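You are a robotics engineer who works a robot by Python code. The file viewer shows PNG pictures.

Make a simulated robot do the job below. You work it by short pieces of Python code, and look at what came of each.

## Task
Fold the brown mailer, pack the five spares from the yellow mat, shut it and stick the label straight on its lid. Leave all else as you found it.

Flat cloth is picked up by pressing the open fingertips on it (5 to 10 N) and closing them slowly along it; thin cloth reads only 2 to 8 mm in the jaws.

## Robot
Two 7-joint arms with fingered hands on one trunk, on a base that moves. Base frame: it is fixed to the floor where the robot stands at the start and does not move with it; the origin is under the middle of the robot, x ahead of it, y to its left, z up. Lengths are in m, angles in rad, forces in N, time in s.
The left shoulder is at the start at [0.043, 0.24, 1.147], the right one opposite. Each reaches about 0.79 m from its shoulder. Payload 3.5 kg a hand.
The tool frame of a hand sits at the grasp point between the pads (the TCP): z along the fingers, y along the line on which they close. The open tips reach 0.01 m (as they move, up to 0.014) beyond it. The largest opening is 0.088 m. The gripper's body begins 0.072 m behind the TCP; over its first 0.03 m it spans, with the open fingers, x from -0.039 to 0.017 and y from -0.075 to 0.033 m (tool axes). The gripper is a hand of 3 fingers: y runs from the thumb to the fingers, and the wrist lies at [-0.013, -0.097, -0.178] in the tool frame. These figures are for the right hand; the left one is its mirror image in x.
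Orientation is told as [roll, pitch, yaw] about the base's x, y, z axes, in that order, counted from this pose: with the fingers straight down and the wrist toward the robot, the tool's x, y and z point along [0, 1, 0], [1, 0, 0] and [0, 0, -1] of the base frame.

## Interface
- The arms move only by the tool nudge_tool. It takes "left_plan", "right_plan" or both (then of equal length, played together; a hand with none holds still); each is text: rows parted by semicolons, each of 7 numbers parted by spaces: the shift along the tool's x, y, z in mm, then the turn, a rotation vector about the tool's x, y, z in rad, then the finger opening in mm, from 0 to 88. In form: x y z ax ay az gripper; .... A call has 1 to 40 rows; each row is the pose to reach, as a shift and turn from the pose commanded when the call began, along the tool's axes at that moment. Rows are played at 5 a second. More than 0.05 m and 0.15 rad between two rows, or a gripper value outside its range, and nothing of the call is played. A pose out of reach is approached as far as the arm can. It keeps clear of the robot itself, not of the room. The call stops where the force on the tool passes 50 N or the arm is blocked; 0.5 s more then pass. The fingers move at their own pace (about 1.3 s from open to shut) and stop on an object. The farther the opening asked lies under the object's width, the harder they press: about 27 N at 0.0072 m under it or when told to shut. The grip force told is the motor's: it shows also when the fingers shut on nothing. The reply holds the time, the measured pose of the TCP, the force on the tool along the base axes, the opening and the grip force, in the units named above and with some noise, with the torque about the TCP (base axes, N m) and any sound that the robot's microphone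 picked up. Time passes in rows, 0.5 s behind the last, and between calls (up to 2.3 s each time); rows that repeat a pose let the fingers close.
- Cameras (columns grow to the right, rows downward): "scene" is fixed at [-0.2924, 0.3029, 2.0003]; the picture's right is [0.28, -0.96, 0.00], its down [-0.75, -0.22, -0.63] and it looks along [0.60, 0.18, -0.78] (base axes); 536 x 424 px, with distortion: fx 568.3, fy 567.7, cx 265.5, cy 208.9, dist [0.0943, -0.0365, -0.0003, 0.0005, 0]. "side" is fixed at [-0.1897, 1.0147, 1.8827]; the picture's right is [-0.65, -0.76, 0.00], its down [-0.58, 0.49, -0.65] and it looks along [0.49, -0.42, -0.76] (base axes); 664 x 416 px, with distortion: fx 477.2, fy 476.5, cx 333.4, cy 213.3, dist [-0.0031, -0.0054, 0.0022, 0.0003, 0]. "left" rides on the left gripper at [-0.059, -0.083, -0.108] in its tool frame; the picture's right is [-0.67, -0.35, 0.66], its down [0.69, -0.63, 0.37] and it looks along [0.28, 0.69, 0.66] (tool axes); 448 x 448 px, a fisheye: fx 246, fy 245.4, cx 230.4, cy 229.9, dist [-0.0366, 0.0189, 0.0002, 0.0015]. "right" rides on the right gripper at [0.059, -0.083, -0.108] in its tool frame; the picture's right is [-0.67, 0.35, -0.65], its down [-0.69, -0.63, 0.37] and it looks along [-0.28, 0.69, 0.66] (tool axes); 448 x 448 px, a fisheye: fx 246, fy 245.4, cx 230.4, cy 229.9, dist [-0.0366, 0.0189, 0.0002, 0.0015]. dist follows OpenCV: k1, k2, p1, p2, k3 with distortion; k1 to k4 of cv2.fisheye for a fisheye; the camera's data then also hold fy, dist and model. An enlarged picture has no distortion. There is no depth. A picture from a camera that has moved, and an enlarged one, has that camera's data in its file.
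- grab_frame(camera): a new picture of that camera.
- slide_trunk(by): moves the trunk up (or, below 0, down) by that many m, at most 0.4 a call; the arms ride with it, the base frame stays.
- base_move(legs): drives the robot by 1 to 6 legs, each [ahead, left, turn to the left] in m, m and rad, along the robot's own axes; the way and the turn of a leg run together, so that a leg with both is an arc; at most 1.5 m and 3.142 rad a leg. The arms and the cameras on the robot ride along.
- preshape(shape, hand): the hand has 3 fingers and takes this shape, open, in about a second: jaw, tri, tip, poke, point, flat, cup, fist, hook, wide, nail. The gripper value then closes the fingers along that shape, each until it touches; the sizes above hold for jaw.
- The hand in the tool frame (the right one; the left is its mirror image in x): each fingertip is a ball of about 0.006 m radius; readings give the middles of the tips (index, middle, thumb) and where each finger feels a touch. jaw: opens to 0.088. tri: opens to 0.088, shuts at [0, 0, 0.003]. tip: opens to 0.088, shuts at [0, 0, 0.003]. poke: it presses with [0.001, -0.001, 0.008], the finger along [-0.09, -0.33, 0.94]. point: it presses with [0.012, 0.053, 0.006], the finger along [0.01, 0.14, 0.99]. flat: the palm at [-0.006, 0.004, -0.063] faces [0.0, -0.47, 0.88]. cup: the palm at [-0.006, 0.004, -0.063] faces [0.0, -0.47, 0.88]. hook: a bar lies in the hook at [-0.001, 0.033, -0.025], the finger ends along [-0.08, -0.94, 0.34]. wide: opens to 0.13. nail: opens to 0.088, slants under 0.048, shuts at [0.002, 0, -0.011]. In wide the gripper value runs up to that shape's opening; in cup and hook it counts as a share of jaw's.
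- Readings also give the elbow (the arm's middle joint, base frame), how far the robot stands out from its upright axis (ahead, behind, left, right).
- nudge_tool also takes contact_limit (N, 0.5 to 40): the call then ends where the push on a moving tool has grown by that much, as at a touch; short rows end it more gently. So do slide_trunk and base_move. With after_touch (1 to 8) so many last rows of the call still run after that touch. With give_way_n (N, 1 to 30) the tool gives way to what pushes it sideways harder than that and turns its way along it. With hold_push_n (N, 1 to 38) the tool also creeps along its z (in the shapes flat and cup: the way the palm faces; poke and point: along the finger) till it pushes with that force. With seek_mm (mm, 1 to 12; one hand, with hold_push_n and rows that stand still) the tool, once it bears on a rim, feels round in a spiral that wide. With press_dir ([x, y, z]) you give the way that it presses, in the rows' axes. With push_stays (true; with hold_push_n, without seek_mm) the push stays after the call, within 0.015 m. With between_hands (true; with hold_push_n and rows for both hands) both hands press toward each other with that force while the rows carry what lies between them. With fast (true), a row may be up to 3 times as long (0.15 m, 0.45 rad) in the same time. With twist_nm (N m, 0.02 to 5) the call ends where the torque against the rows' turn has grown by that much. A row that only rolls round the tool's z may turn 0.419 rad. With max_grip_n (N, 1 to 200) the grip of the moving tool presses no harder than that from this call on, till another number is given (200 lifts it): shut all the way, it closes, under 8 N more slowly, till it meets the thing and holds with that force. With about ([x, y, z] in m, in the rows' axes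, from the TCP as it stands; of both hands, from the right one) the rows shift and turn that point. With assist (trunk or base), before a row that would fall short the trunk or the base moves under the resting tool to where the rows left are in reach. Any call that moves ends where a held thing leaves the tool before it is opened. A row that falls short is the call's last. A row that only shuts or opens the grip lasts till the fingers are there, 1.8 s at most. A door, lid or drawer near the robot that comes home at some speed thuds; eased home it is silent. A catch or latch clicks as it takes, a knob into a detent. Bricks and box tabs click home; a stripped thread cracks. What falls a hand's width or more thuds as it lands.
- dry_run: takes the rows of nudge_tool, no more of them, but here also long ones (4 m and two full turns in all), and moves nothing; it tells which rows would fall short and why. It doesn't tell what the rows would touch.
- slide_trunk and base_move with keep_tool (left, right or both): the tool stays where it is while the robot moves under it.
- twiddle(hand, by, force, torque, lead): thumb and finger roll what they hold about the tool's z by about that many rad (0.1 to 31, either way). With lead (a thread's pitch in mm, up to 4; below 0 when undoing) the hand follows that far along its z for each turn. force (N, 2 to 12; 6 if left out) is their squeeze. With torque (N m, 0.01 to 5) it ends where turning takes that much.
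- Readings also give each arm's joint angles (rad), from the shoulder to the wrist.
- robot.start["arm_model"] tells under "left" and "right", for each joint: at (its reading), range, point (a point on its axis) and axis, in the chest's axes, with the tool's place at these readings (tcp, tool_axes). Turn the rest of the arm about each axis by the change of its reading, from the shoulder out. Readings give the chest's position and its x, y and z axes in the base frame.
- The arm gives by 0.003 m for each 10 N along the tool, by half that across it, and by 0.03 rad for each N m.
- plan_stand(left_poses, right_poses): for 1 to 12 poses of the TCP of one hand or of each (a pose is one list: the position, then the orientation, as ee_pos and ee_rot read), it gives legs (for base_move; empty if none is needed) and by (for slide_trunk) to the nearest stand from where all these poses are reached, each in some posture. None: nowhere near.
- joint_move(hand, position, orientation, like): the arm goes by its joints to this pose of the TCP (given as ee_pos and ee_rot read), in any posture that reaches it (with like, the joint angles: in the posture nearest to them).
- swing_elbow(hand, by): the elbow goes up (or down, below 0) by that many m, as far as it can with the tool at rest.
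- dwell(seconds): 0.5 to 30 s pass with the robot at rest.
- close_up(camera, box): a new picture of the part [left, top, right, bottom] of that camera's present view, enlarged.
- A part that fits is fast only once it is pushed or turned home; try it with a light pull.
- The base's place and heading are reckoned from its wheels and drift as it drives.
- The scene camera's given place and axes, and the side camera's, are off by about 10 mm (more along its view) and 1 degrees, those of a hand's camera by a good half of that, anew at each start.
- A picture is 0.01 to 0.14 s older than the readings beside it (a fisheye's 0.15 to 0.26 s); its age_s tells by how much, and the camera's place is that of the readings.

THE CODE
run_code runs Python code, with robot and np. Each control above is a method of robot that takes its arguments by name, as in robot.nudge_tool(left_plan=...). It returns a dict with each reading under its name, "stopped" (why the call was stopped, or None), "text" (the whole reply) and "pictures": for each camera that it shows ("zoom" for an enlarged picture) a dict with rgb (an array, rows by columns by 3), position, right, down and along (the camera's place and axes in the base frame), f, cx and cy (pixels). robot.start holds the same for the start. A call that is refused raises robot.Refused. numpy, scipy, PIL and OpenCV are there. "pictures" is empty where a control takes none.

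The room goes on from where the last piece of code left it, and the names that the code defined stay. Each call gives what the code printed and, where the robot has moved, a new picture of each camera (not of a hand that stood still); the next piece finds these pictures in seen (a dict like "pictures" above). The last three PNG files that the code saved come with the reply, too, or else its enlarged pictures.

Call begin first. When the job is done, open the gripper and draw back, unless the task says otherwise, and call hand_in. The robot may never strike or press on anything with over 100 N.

Request:
begin()

```text
The code runs in /workdir/runs/start0.
time_s: 0.0
left_ee_pos: [0.3635, 0.4519, 0.9239]
left_ee_rot: [0.0, 0.002, 0.002]
left_wrist_force: [0.5, 0.2, -0.3]
left_wrist_torque: [-0.01, -0.02, 0.02]
left_gripper_width: 0.0877
left_grasp_force: 0.0
left_shape: jaw
left_fingertips: [[-0.0047, 0.0486, 0.002], [0.0094, 0.0498, 0.0034], [-0.0006, -0.0495, 0.0009]]
left_joint angles: [-0.469, 1.274, 0.557, 2.206, 1.494, -1.232, 0.731]
left_elbow: [-0.0145, 0.5329, 1.0865]
right_ee_pos: [0.3405, 0.0378, 0.9187]
right_ee_rot: [-0.003, 0.002, 0.001]
right_wrist_force: [0.0, 0.1, -0.8]
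right_wrist_torque: [-0.03, -0.04, -0.03]
right_gripper_width: 0.0874
right_grasp_force: 0.1
right_shape: jaw
right_fingertips: [[0.0046, 0.0492, 0.0021], [-0.0088, 0.05, 0.0026], [0.0, -0.05, 0.0004]]
right_joint angles: [2.089, 0.368, -1.794, 2.22, -2.571, 1.66, -1.229]
right_elbow: [0.3521, -0.1814, 1.2689]
trunk travel left (down, up): [-0.225, 0.23]
robot x, y, heading: [-0.0024, 0.0014, 0.003]
stands out: [0.432, 0.23, 0.599, 0.298]
chest position: [0.0141, 0.0014, 1.1473]
chest axes: [[0.9899, -0.0003, -0.1417], [0.0, 1.0, -0.0019], [0.1417, 0.0019, 0.9899]]
at 0 s; pictures: scene, right, left, side
```

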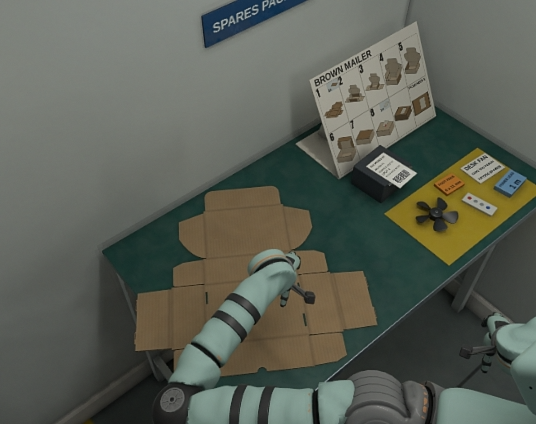

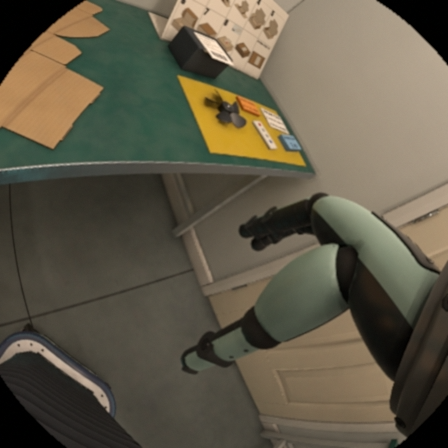

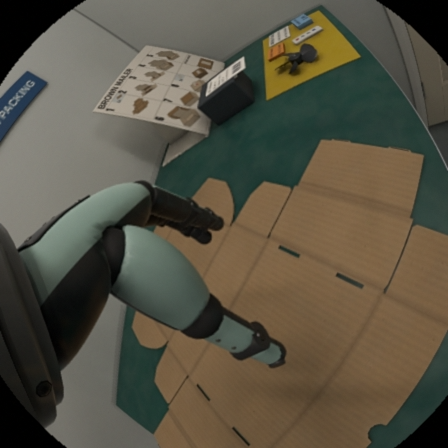

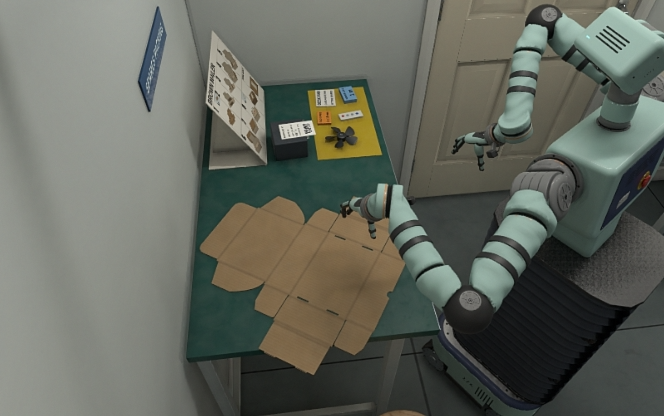

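```python
from PIL import Image
import cv2
print(robot.start.keys())
for k,v in robot.start['pictures'].items():
    print(k,{a:(b if a!='rgb' else b.shape) for a,b in v.items()})
print(robot.start['arm_model'])
r=robot.close_up(camera='scene',box=[295,15,445,180])
print(r['text'])
print(r['pictures'].keys(), r['pictures']['zoom']['rgb'].shape)
```

```text
dict_keys(['stopped', 'text', 'time_s', 'left_ee_pos', 'left_ee_rot', 'left_wrist_force', 'left_wrist_torque', 'left_gripper_width', 'left_grasp_force', 'left_shape', 'left_fingertips', 'left_joint angles', 'left_elbow', 'right_ee_pos', 'right_ee_rot', 'right_wrist_force', 'right_wrist_torque', 'right_gripper_width', 'right_grasp_force', 'right_shape', 'right_fingertips', 'right_joint angles', 'right_elbow', 'trunk travel left (down, up)', 'robot x, y, heading', 'stands out', 'chest position', 'chest axes', 'pictures', 'arm_model'])
scene {'position': array([-0.2924,  0.3029,  2.0003]), 'right': array([ 0.2782, -0.9605,  0.    ]), 'down': array([-0.7463, -0.2162, -0.6295]), 'along': array([ 0.6047,  0.1751, -0.777 ]), 'f': 568.3, 'cx': 265.5, 'cy': 208.9, 'fy': 567.7, 'dist': array([ 0.0943, -0.0365, -0.0003,  0.0005,  0.    ]), 'model': 'radial', 'age_s': 0.038, 'rgb': (424, 536, 3)}
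right {'position': array([0.2573, 0.0962, 1.0276]), 'right': array([ 0.3515, -0.6692,  0.6547]), 'down': array([-0.631 , -0.686 , -0.3623]), 'along': array([ 0.6916, -0.2858, -0.6633]), 'f': 246.0, 'cx': 230.4, 'cy': 229.9, 'fy': 245.4, 'dist': array([-0.0366,  0.0189,  0.0002,  0.0015]), 'model': 'fisheye', 'age_s': 0.186, 'rgb': (448, 448, 3)}
left {'position': array([0.2796, 0.395 , 1.0318]), 'right': array([-0.3508, -0.6688, -0.6555]), 'down': array([-0.6295,  0.6866, -0.3637]), 'along': array([ 0.6933,  0.2851, -0.6618]), 'f': 246.0, 'cx': 230.4, 'cy': 229.9, 'fy': 245.4, 'dist': array([-0.0366,  0.0189,  0.0002,  0.0015]), 'model': 'fisheye', 'age_s': 0.219, 'rgb': (448, 448, 3)}
side {'position': array([-0.1897,  1.0147,  1.8827]), 'right': array([-0.649 , -0.7608,  0.    ]), 'down': array([-0.5783,  0.4933, -0.6498]), 'along': array([ 0.4944, -0.4217, -0.7601]), 'f': 477.2, 'cx': 333.4, 'cy': 213.3, 'fy': 476.5, 'dist': array([-0.0031, -0.0054,  0.0022,  0.0003,  0.    ]), 'model': 'radial', 'age_s': 0.047, 'rgb': (416, 664, 3)}
{'left': {'at': [-0.4688, 1.27357, 0.55693, 2.2061, 1.49365, -1.23255, 0.73094], 'range': [[-1.15192, 2.96706], [-0.40143, 2.56563], [-2.56563, 2.56563], [0.03491, 2.51327], [-2.86234, 2.86234], [-2.86234, 2.86234], [-3.00197, 3.00197]], 'point': [[0.0375, 0.1708, 0.0013], [0.0285, 0.2375, 0.0034], [0.0055, 0.3223, -0.0177], [-0.0204, 0.5283, -0.0641], [0.0741, 0.5248, -0.0481], [0.2527, 0.4607, -0.0061], [0.2918, 0.4608, -0.0448]], 'axis': [[0.0009, -0.9548, -0.2974], [0.8929, 0.1346, -0.4296], [0.2539, -0.9386, 0.2336], [0.1564, -0.1985, -0.9675], [-0.9189, 0.3299, -0.2162], [-0.7618, -0.645, -0.0598], [-0.7097, -0.0025, 0.7045]], 'slides': [False, False, False, False, False, False, False], 'tcp': [0.374, 0.4485, -0.1683], 'tool_axes':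 [[-0.0006, 1.0, 0.003], [0.9898, 0.0002, 0.1428], [0.1428, 0.0031, -0.9897]]}, 'right': {'at': [2.08986, 0.36792, -1.79437, 2.21919, -2.57104, 1.66033, -1.22801], 'range': [[-1.15192, 2.96706], [-0.40143, 2.56563], [-2.56563, 2.56563], [0.03491, 2.51327], [-2.86234, 2.86234], [-2.86234, 2.86234], [-3.00197, 3.00197]], 'point': [[0.0376, -0.1752, 0.0006], [0.0548, -0.2339, 0.029], [0.133, -0.2266, 0.0737], [0.3203, -0.1841, 0.1653], [0.3076, -0.1069, 0.1098], [0.232, 0.0205, -0.0162], [0.271, 0.0206, -0.0549]], 'axis': [[-0.0003, -0.9559, 0.2937], [0.4977, -0.2549, -0.829], [0.8653, 0.0807, 0.4947], [-0.4722, 0.4622, 0.7506], [-0.3886, 0.6551, -0.6479], [-0.2203, -0.2887, -0.9317], [0.709, 0.0026, -0.7053]], 'slides': [False, False, False, False, False, False, False], 'tcp': [0.3531, 0.0337, -0.1784], 'tool_axes': [[-0.0009, 1.0, 0.0028], [0.9899, 0.0005, 0.1418], [0.1418, 0.0029, -0.9899]]}}
2.58 times; it has an f, cx and cy of its own
dict_keys(['zoom']) (421, 536, 3)
at 0 s; pictures: 002_zoom.png
```

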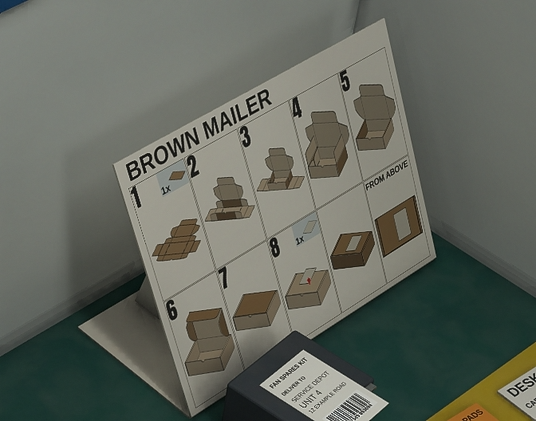

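```python
def zoom(cam,box,name=None,scale=1):
    r=robot.close_up(camera=cam,box=[int(b) for b in box])
    p=r['pictures']['zoom']
    if name:
        im=Image.fromarray(p['rgb'])
        if scale!=1: im=im.resize((int(im.width*scale),int(im.height*scale)),Image.LANCZOS)
        im.save(name)
    return p
a=zoom('scene',[312,60,392,124],'a.png',2)
a=zoom('scene',[360,30,440,94],'b.png',2)
a=zoom('scene',[325,105,405,169],'c.png',2)
```

```text
at 0 s; pictures: a.png, b.png, c.png
```

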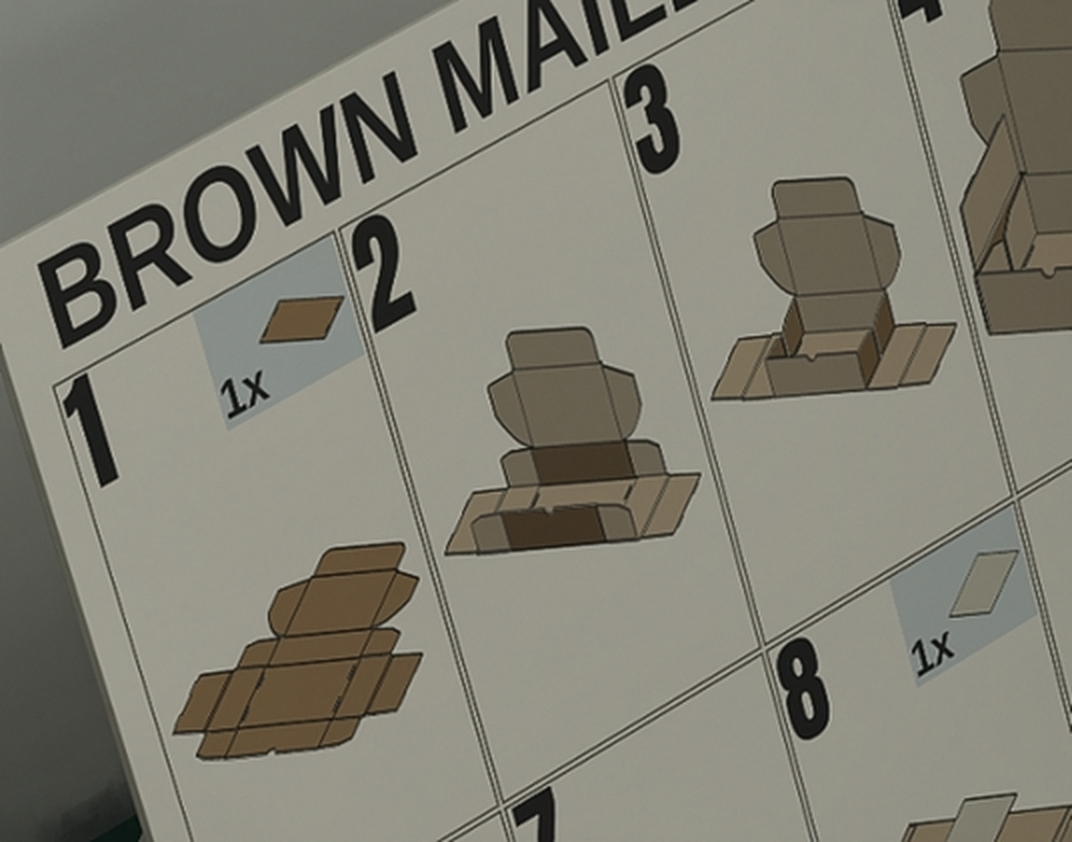

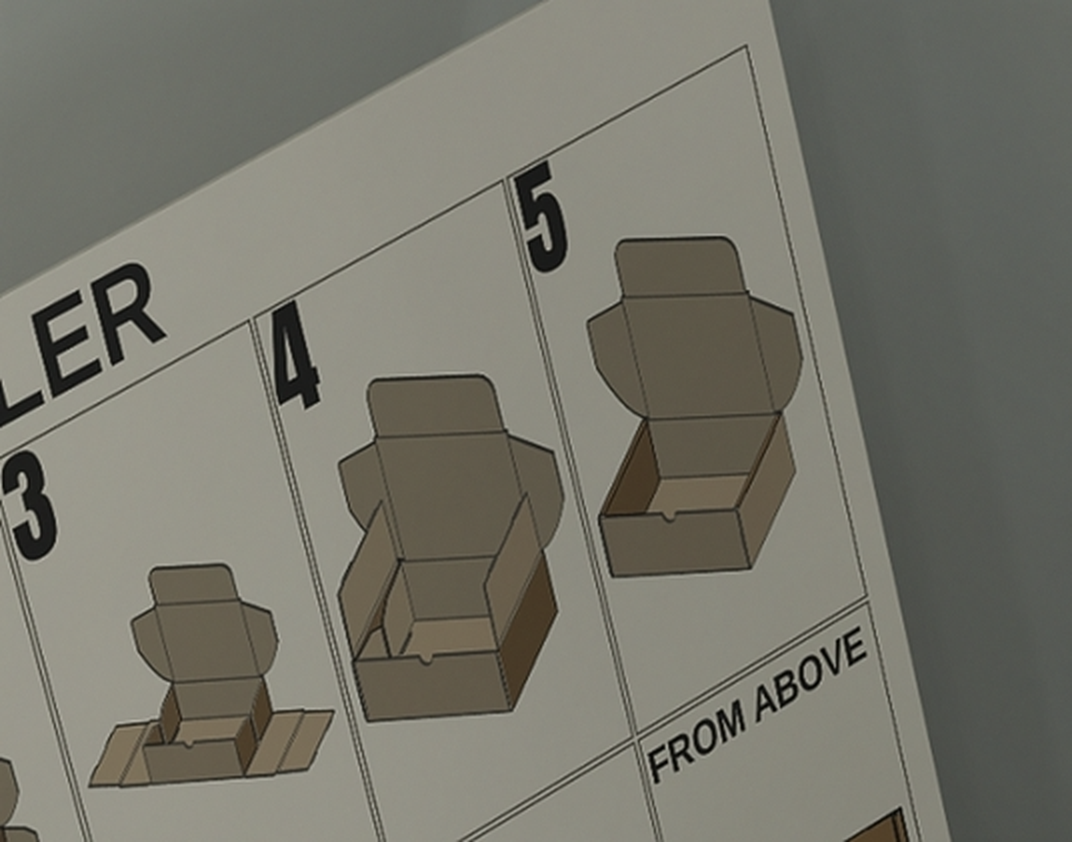

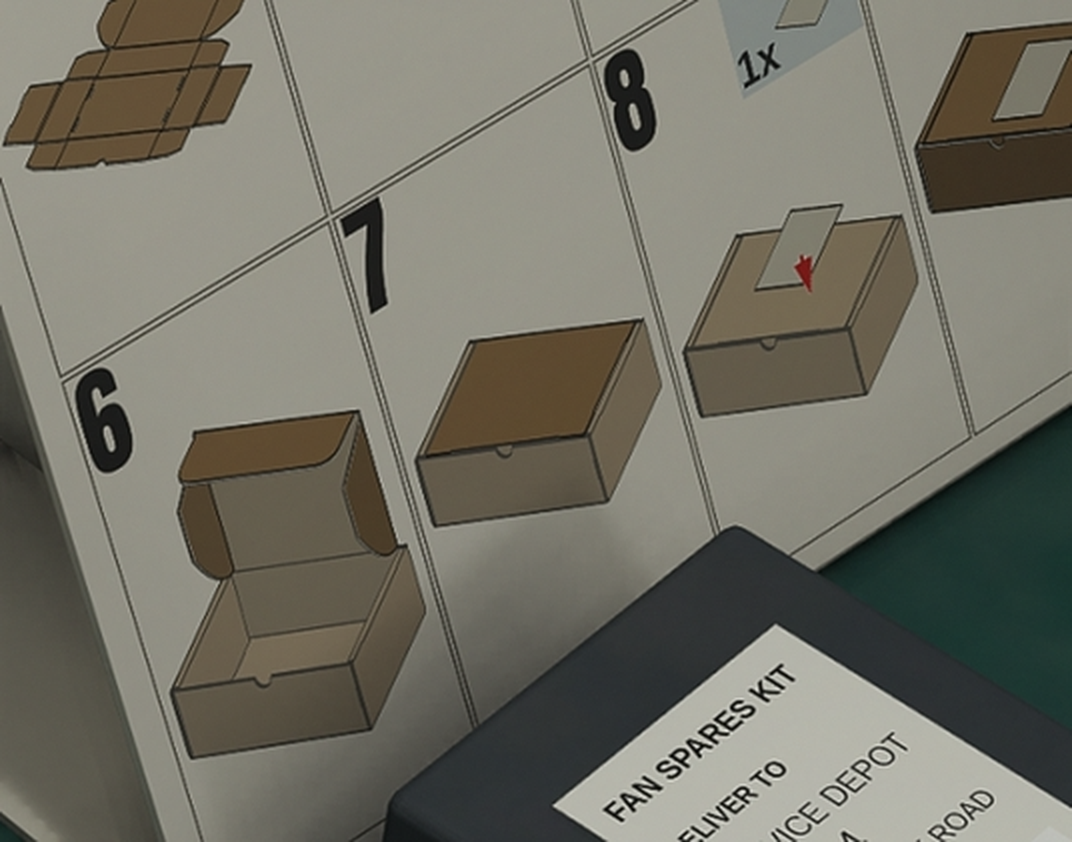

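```python
a=zoom('scene',[365,75,445,139],'a.png',2)
a=zoom('scene',[340,135,430,207],'b.png',2)
a=zoom('scene',[400,140,536,250],'c.png',2)
```

```text
at 0 s; pictures: a.png, b.png, c.png
```

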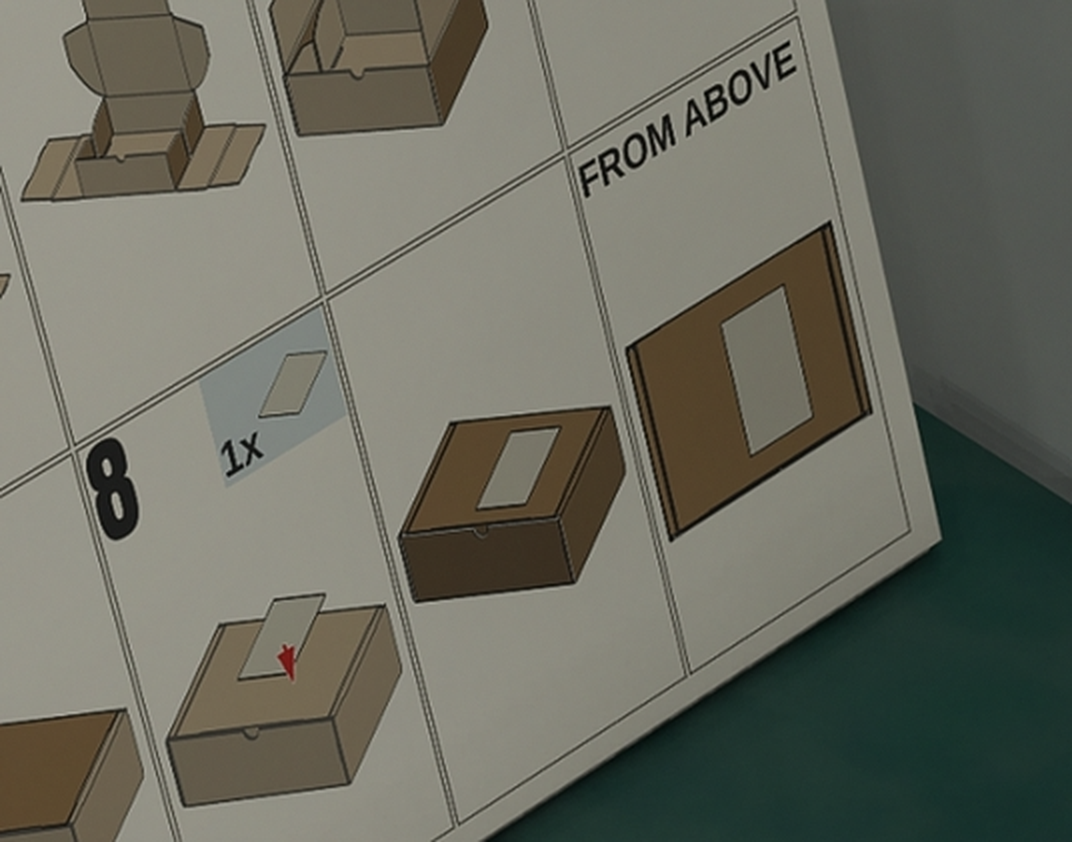

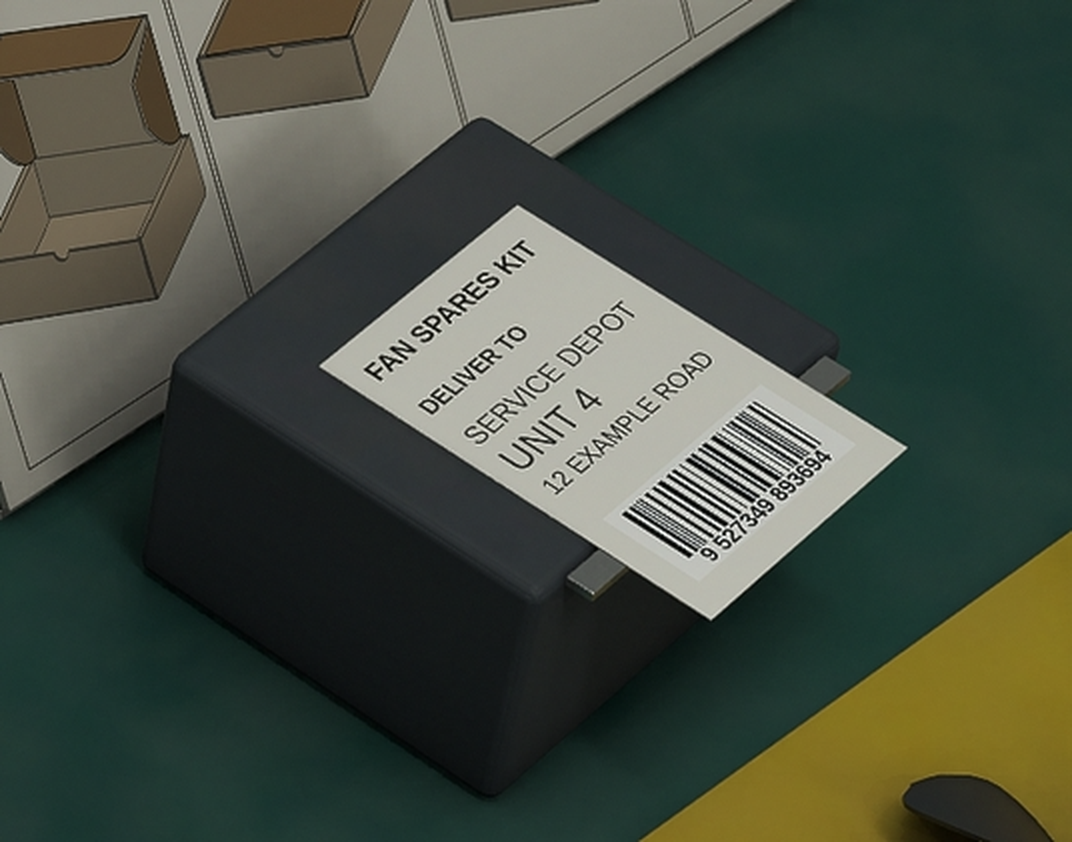

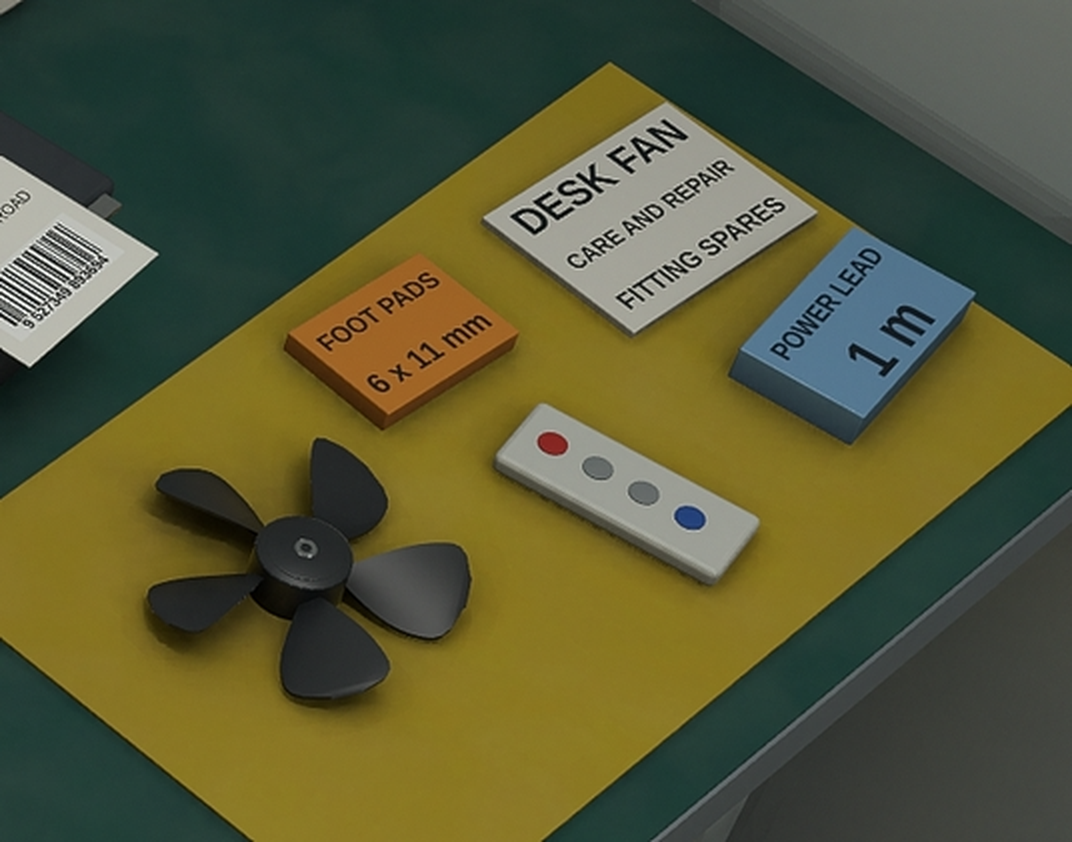

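```python
from scipy.spatial.transform import Rotation as Rot
np.set_printoptions(precision=4,suppress=True,linewidth=160)
def ray(p,u,v):
    f=p['f'];fy=p.get('fy',f)
    x=(u-p['cx'])/f;y=(v-p['cy'])/fy
    d=p.get('dist',None); m=p.get('model',None)
    if d is not None and m=='radial':
        q=cv2.undistortPoints(np.array([[[x,y]]],float),np.eye(3),np.array(d,float))[0,0]; dv=np.array([q[0],q[1],1])
    elif d is not None and m=='fisheye':
        td=np.hypot(x,y); t=td
        for i in range(20):
            t=td/(1+d[0]*t**2+d[1]*t**4+d[2]*t**6+d[3]*t**8)
        s=np.sin(t)/max(td,1e-9); dv=np.array([x*s,y*s,np.cos(t)])
    else: dv=np.array([x,y,1.])
    w=dv[0]*np.array(p['right'])+dv[1]*np.array(p['down'])+dv[2]*np.array(p['along'])
    return np.array(p['position'],float),w/np.linalg.norm(w)
def onz(p,u,v,z):
    o,d=ray(p,u,v); return o+d*(z-o[2])/d[2]
def proj(p,X):
    X=np.atleast_2d(np.array(X,float))-np.array(p['position'])
    c=np.stack([X@np.array(p['right']),X@np.array(p['down']),X@np.array(p['along'])],1)
    f=p['f'];fy=p.get('fy',f); d=p.get('dist',None); m=p.get('model',None)
    if d is not None and m=='fisheye':
        r=np.hypot(c[:,0],c[:,1]); t=np.arctan2(r,c[:,2]); td=t*(1+d[0]*t**2+d[1]*t**4+d[2]*t**6+d[3]*t**8)
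        x=c[:,0]/np.maximum(r,1e-9)*td;y=c[:,1]/np.maximum(r,1e-9)*td
    else:
        x=c[:,0]/c[:,2];y=c[:,1]/c[:,2]
        if d is not None and m=='radial':
            r2=x*x+y*y; k=1+d[0]*r2+d[1]*r2**2+d[4]*r2**3
            x,y=x*k+2*d[2]*x*y+d[3]*(r2+2*x*x), y*k+d[2]*(r2+2*y*y)+2*d[3]*x*y
    return np.stack([x*f+p['cx'],y*fy+p['cy']],1)
def tri(obs):
    A=np.zeros((3,3));b=np.zeros(3);L=[]
    for p,u,v in obs:
        o,d=ray(p,u,v);M=np.eye(3)-np.outer(d,d);A+=M;b+=M@o;L.append((o,M))
    X=np.linalg.solve(A,b)
    return X,[round(float(np.linalg.norm(M@(X-o))),4) for o,M in L]
z1=zoom('scene',[120,170,400,400],'a.png',2)
z2=zoom('side',[180,180,440,390],'b.png',2)
print({a:b for a,b in z1.items() if a!='rgb'},z1['rgb'].shape,z2['rgb'].shape)
```

```text
{'position': array([-0.2924,  0.3029,  2.0003]), 'right': array([ 0.2782, -0.9605,  0.    ]), 'down': array([-0.7463, -0.2162, -0.6295]), 'along': array([ 0.6047,  0.1751, -0.777 ]), 'f': 1047.9, 'cx': 277.9, 'cy': 71.7, 'age_s': 0.038} (421, 536, 3) (415, 664, 3)
at 0 s; pictures: a.png, b.png
```

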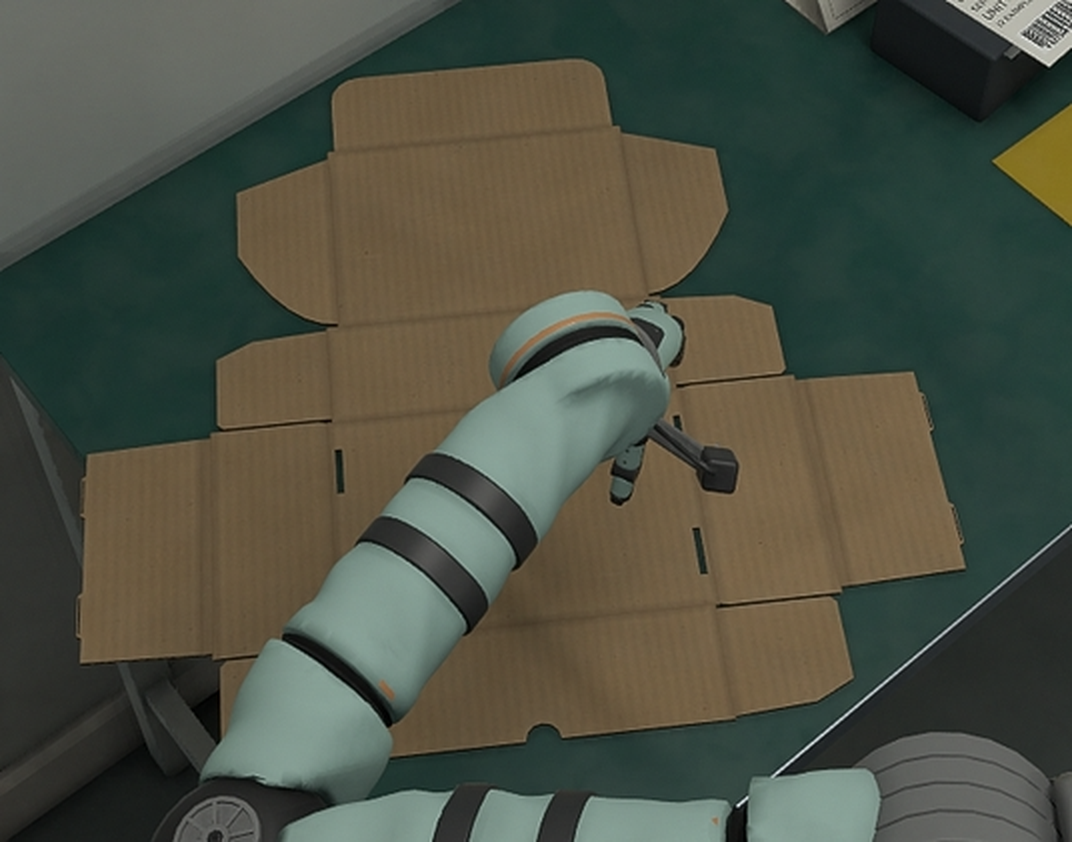

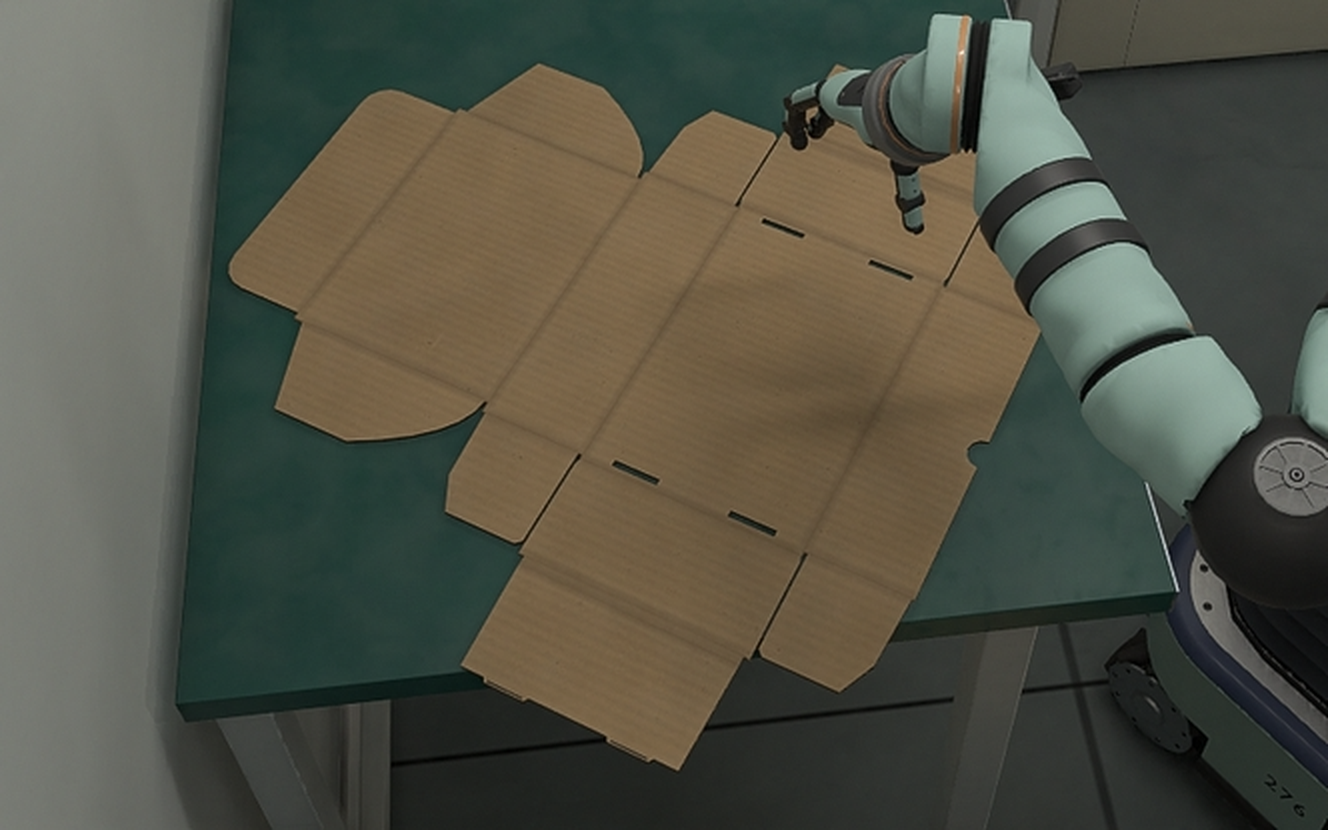

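```python
def h(p,u,v,s=2): return (p,(u+.5)/s-.5,(v+.5)/s-.5)
pairs={
'lidFL':((329,153),(296,318)),
'lidFR':((619,127),(459,110)),
'wingL1':((237,193),(275,407)),
'wingR1':((716,149),(539,64)),
'lidBL':((336,325),(486,403)),
'lidBR':((648,295),(641,176)),
'baseBL':((331,421),(580,455)),
'baseBR':((678,386),(738,206)),
'baseFR':((717,606),(945,286)),
'inLB':((87,454),(461,665)),
'inLF':((80,663),(680,770)),
'earBL':((217,360),(445,511)),
'notch':((543,724),(968,454)),
}
for k,(a,b) in pairs.items():
    print(k,*tri([h(z1,*a),h(z2,*b)]))
```

```text
lidFL [0.637  0.7547 0.736 ] [0.0025, 0.0025]
lidFR [0.7278 0.5463 0.734 ] [0.0037, 0.0037]
wingL1 [0.5782 0.8072 0.7394] [0.0024, 0.0024]
wingR1 [0.7258 0.4679 0.7356] [0.0034, 0.0034]
lidBL [0.4824 0.6924 0.7429] [0.0018, 0.0018]
lidBR [0.5706 0.4823 0.7458] [0.0033, 0.0033]
baseBL [0.4046 0.6677 0.7445] [0.0017, 0.0017]
baseBR [0.5015 0.4426 0.7433] [0.0025, 0.0025]
baseFR [0.3419 0.3764 0.7472] [0.0025, 0.0025]
inLB [0.3305 0.8188 0.7472] [0.0007, 0.0007]
inLF [0.1846 0.757  0.7539] [0.0005, 0.0005]
earBL [0.4299 0.7633 0.7436] [0.0015, 0.0015]
notch [0.2312 0.4629 0.7458] [0.0008, 0.0008]
at 0 s; pictures: none, as the robot has not moved
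```

```python
S0=robot.start['pictures']
for k,uv in {'tblBL':(177,704),'tblFL':(1177,592)}.items():
    print(k,onz(*h(z2,*uv),0.742))
for k,uv in {'BL':(103,250),'frontedge1':(330,380),'frontedge2':(535,207),'BR':(437,108),'matFL':(449,266),'matBL':(385,213),'matBR':(477,149),'fan':(436,213)}.items():
    print(k,onz(S0['scene'],*uv,0.742))
for k,uv in {'BL':(187,358),'FL':(439,331),'FR':(366,79),'matFL':(382,155),'matBL':(317,160),'matBR':(307,90)}.items():
    print(k,onz(S0['side'],*uv,0.742))
def topview(p,c,yaw,w,hh,z,res=0.001):
    # image up = direction yaw, right = yaw-90
    ex=np.array([np.cos(yaw),np.sin(yaw),0]);ey=np.array([-np.sin(yaw),np.cos(yaw),0])
    W=int(w/res);H=int(hh/res)
    uu,vv=np.meshgrid(np.arange(W),np.arange(H))
    P=np.array([c[0],c[1],z])+(-(uu-W/2)*res)[...,None]*ey+(-(vv-H/2)*res)[...,None]*ex
    q=proj(p,P.reshape(-1,3)).reshape(H,W,2).astype(np.float32)
    return cv2.remap(p['rgb'],q[...,0],q[...,1],cv2.INTER_CUBIC)
Image.fromarray(topview(S0['side'],(0.6,0.25),0,1.6,1.4,0.742,0.0015)).save('a.png')
Image.fromarray(topview(S0['scene'],(0.6,0.25),0,1.6,1.4,0.742,0.0015)).save('b.png')
```

```text
tblBL [0.4286 0.9694 0.742 ]
tblFL [0.0695 0.4297 0.742 ]
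BL [0.43   0.9643 0.742 ]
frontedge1 [0.2462 0.3062 0.742 ]
frontedge2 [ 0.9035 -0.1372  0.742 ]
BR [1.2538 0.1641 0.742 ]
matFL [0.6356 0.0731 0.742 ]
matBL [0.7663 0.2585 0.742 ]
matBR [1.0951 0.0287 0.742 ]
fan [0.8058 0.1223 0.742 ]
BL [0.4279 0.9685 0.742 ]
FL [0.0685 0.4343 0.742 ]
FR [ 1.0238 -0.1982  0.742 ]
matFL [0.6469 0.0766 0.742 ]
matBL [0.7753 0.2666 0.742 ]
matBR [1.122  0.0363 0.742 ]
at 0 s; pictures: a.png, b.png
```

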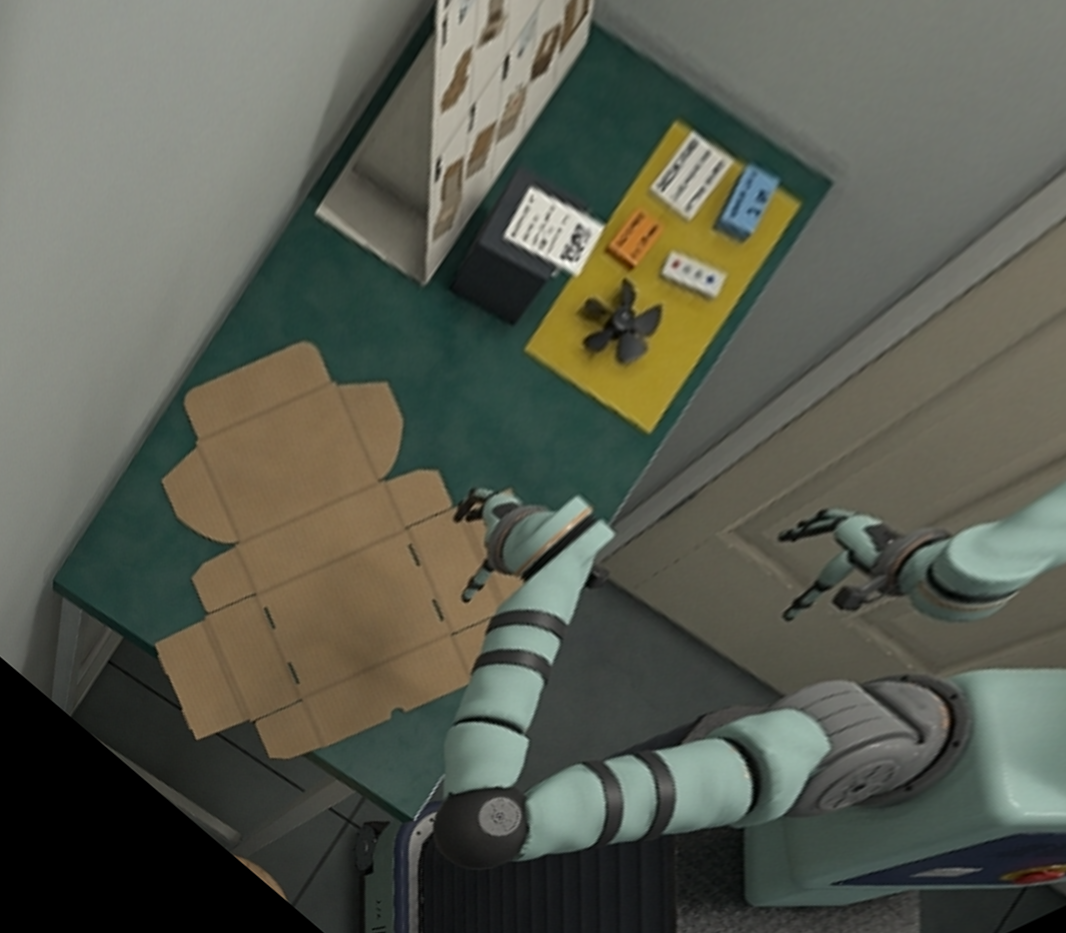

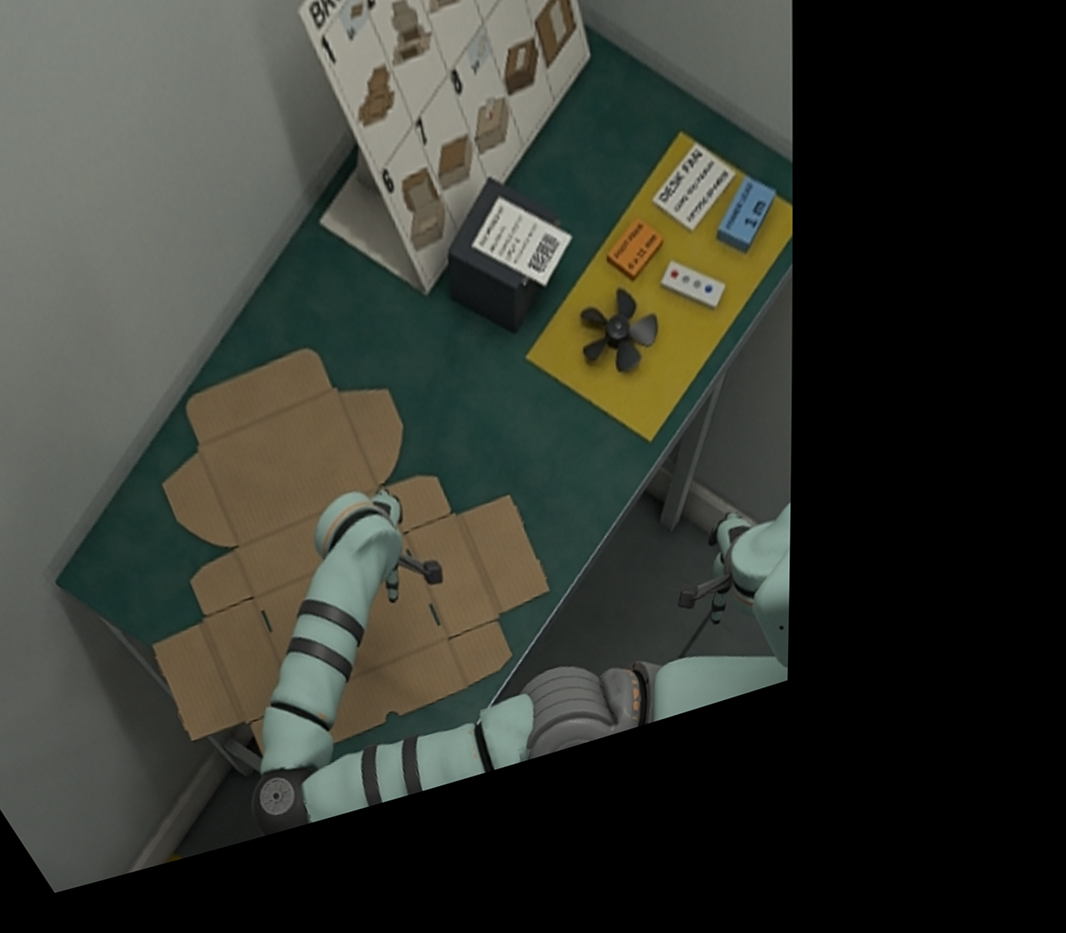

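```python
z3=zoom('side',[340,120,664,416],'a.png',2)
z4=zoom('scene',[380,200,536,424],'b.png',2)
z5=zoom('right',[0,150,300,448],'c.png',2)
```

```text
at 0 s; pictures: a.png, b.png, c.png
```

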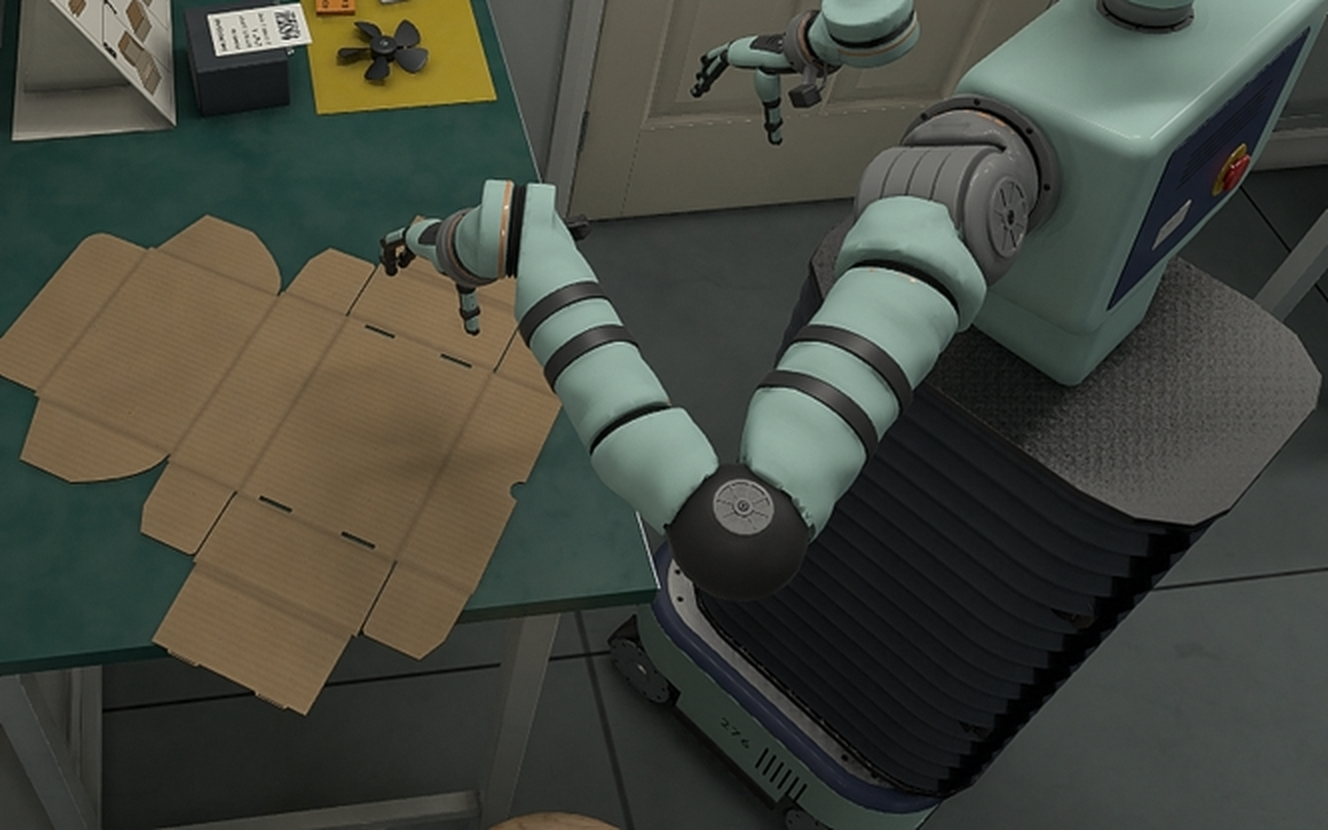

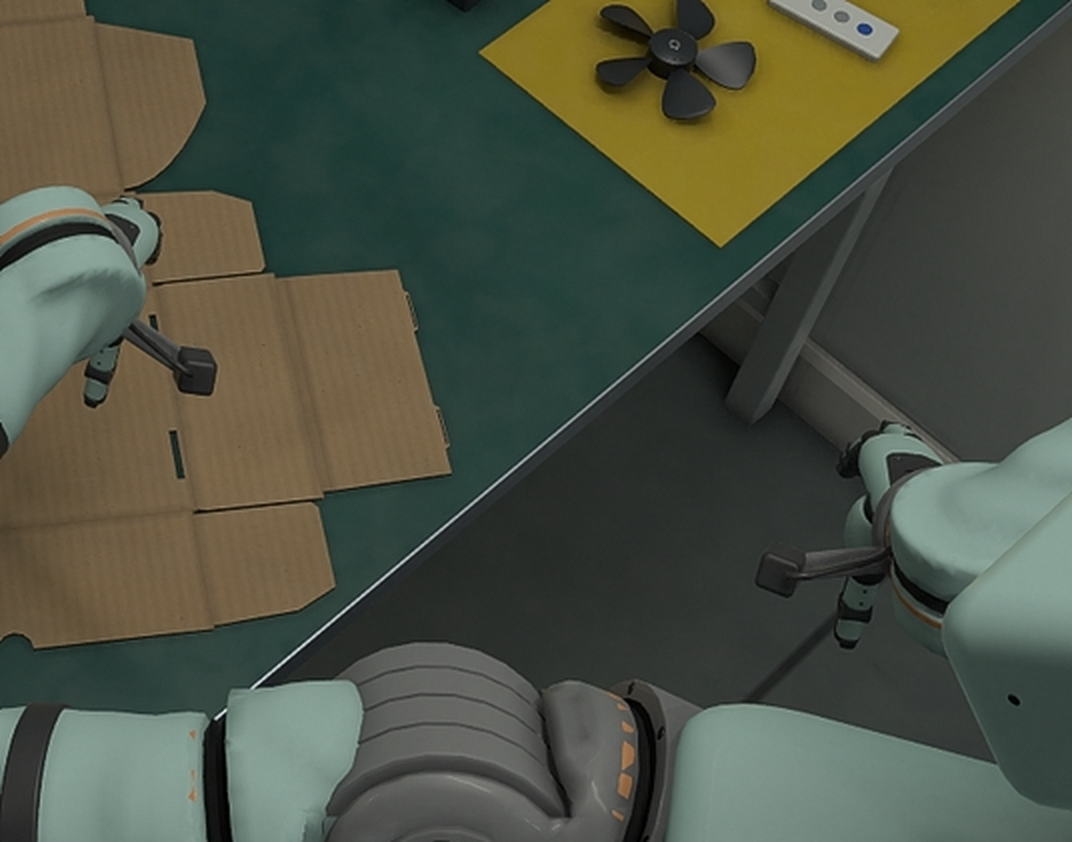

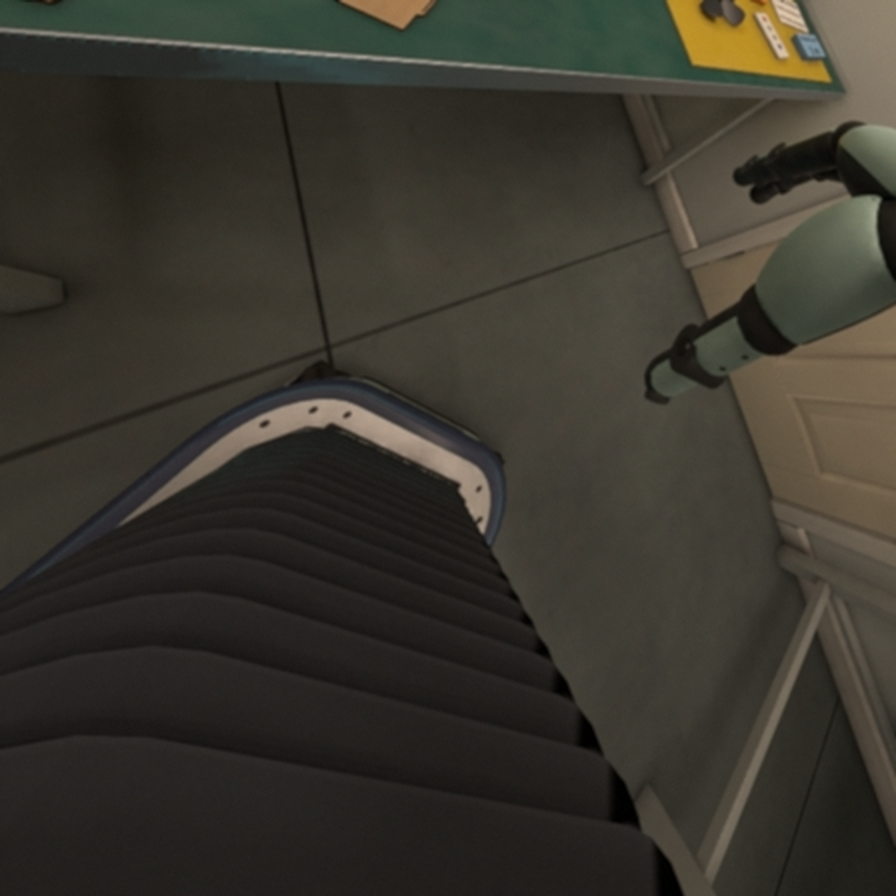

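```python
for nm,p,uv,z in [('wheelFL',z3,(640,665),0.07),('deckFL',z3,(655,610),0.2),('deckRL',z3,(930,800),0.2),('legFL',z3,(497,815),0.0),('legFLtop',z3,(535,618),0.68),('platRL',z3,(1210,522),0.75),('platRR',z3,(1320,378),0.75),('platFL',z3,(930,385),0.75),('platFR',z3,(810,262),0.75),
  ('deckFL',z5,(325,380),0.2),('deckFR',z5,(500,470),0.2),('legFL',z5,(65,290),0),('legFR',z5,(645,180),0),('legFR',z4,(745,420),0),('stool',z3,(555,815),0.45)]:
    print(nm,onz(*h(p,*uv),z))
T0=np.array([0.069,0.432,0]);TY=np.radians(56.2)
def tT(P):
    d=np.array(P)[:2]-T0[:2]; return np.array([d@[np.sin(TY),-np.cos(TY)],d@[np.cos(TY),np.sin(TY)]])
print(tT([0,0]),tT([0.373,0.521]),tT([0.8,0.12]),tT([1.02,-0.198]))
```

```text
wheelFL [0.1607 0.1946 0.07  ]
deckFL [0.175  0.1791 0.2   ]
deckRL [-0.2144  0.1121  0.2   ]
legFL [0.1567 0.4744 0.    ]
legFLtop [0.1407 0.5121 0.68  ]
platRL [-0.229  -0.0216  0.75  ]
platRR [-0.22   -0.2719  0.75  ]
platFL [0.0385 0.0448 0.75  ]
platFR [0.2233 0.0024 0.75  ]
deckFL [0.2035 0.1384 0.2   ]
deckFR [ 0.2024 -0.166   0.2   ]
legFL [0.1525 0.4871 0.    ]
legFR [ 1.0144 -0.0853  0.    ]
legFR [ 0.976  -0.1045  0.    ]
stool [0.0346 0.5574 0.45  ]
[ 0.183  -0.3974] [0.2031 0.2431] [0.781  0.1474] [1.1407 0.0055]
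at 0 s; pictures: none, as the robot has not moved
```

```python
ST={}
def upd(r):
    for k,v in r.items():
        if k not in('pictures',): ST[k]=v
    return r
upd(robot.start)
r=upd(robot.base_move(legs=[[0,0,TY-0.003],[0.02,-0.08,0]]))
print(r['text'])
```

```text
time_s: 4.0
left_ee_pos: [-0.0908, 0.5263, 0.9266]
left_ee_rot: [0.002, 0.003, 0.973]
left_wrist_force: [0.2, -0.6, 0.9]
left_wrist_torque: [0.02, -0.01, 0.0]
left_gripper_width: 0.0877
left_grasp_force: 0.1
left_shape: jaw
left_fingertips: [[-0.0047, 0.0486, 0.002], [0.0094, 0.0498, 0.0034], [-0.0006, -0.0495, 0.0009]]
left_joint angles: [-0.466, 1.278, 0.555, 2.206, 1.496, -1.234, 0.735]
left_elbow: [-0.373, 0.2582, 1.0879]
right_ee_pos: [0.2396, 0.2734, 0.9191]
right_ee_rot: [0.001, 0.003, 0.975]
right_wrist_force: [0.0, 0.4, 0.4]
right_wrist_torque: [0.03, 0.03, 0.02]
right_gripper_width: 0.0875
right_grasp_force: 0.1
right_shape: jaw
right_fingertips: [[0.0046, 0.0492, 0.0021], [-0.0088, 0.05, 0.0026], [0.0, -0.05, 0.0004]]
right_joint angles: [2.089, 0.37, -1.794, 2.22, -2.571, 1.66, -1.229]
right_elbow: [0.4265, 0.1644, 1.2672]
trunk travel left (down, up): [-0.225, 0.23]
robot x, y, heading: [0.0744, -0.0269, 0.97]
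stands out: [0.433, 0.254, 0.596, 0.301]
chest position: [0.0845, -0.0155, 1.1491]
chest axes: [[0.557, 0.8182, -0.1426], [-0.8265, 0.5629, 0.0011], [0.0812, 0.1172, 0.9898]]
at 4 s; pictures: scene, right, left, side
```

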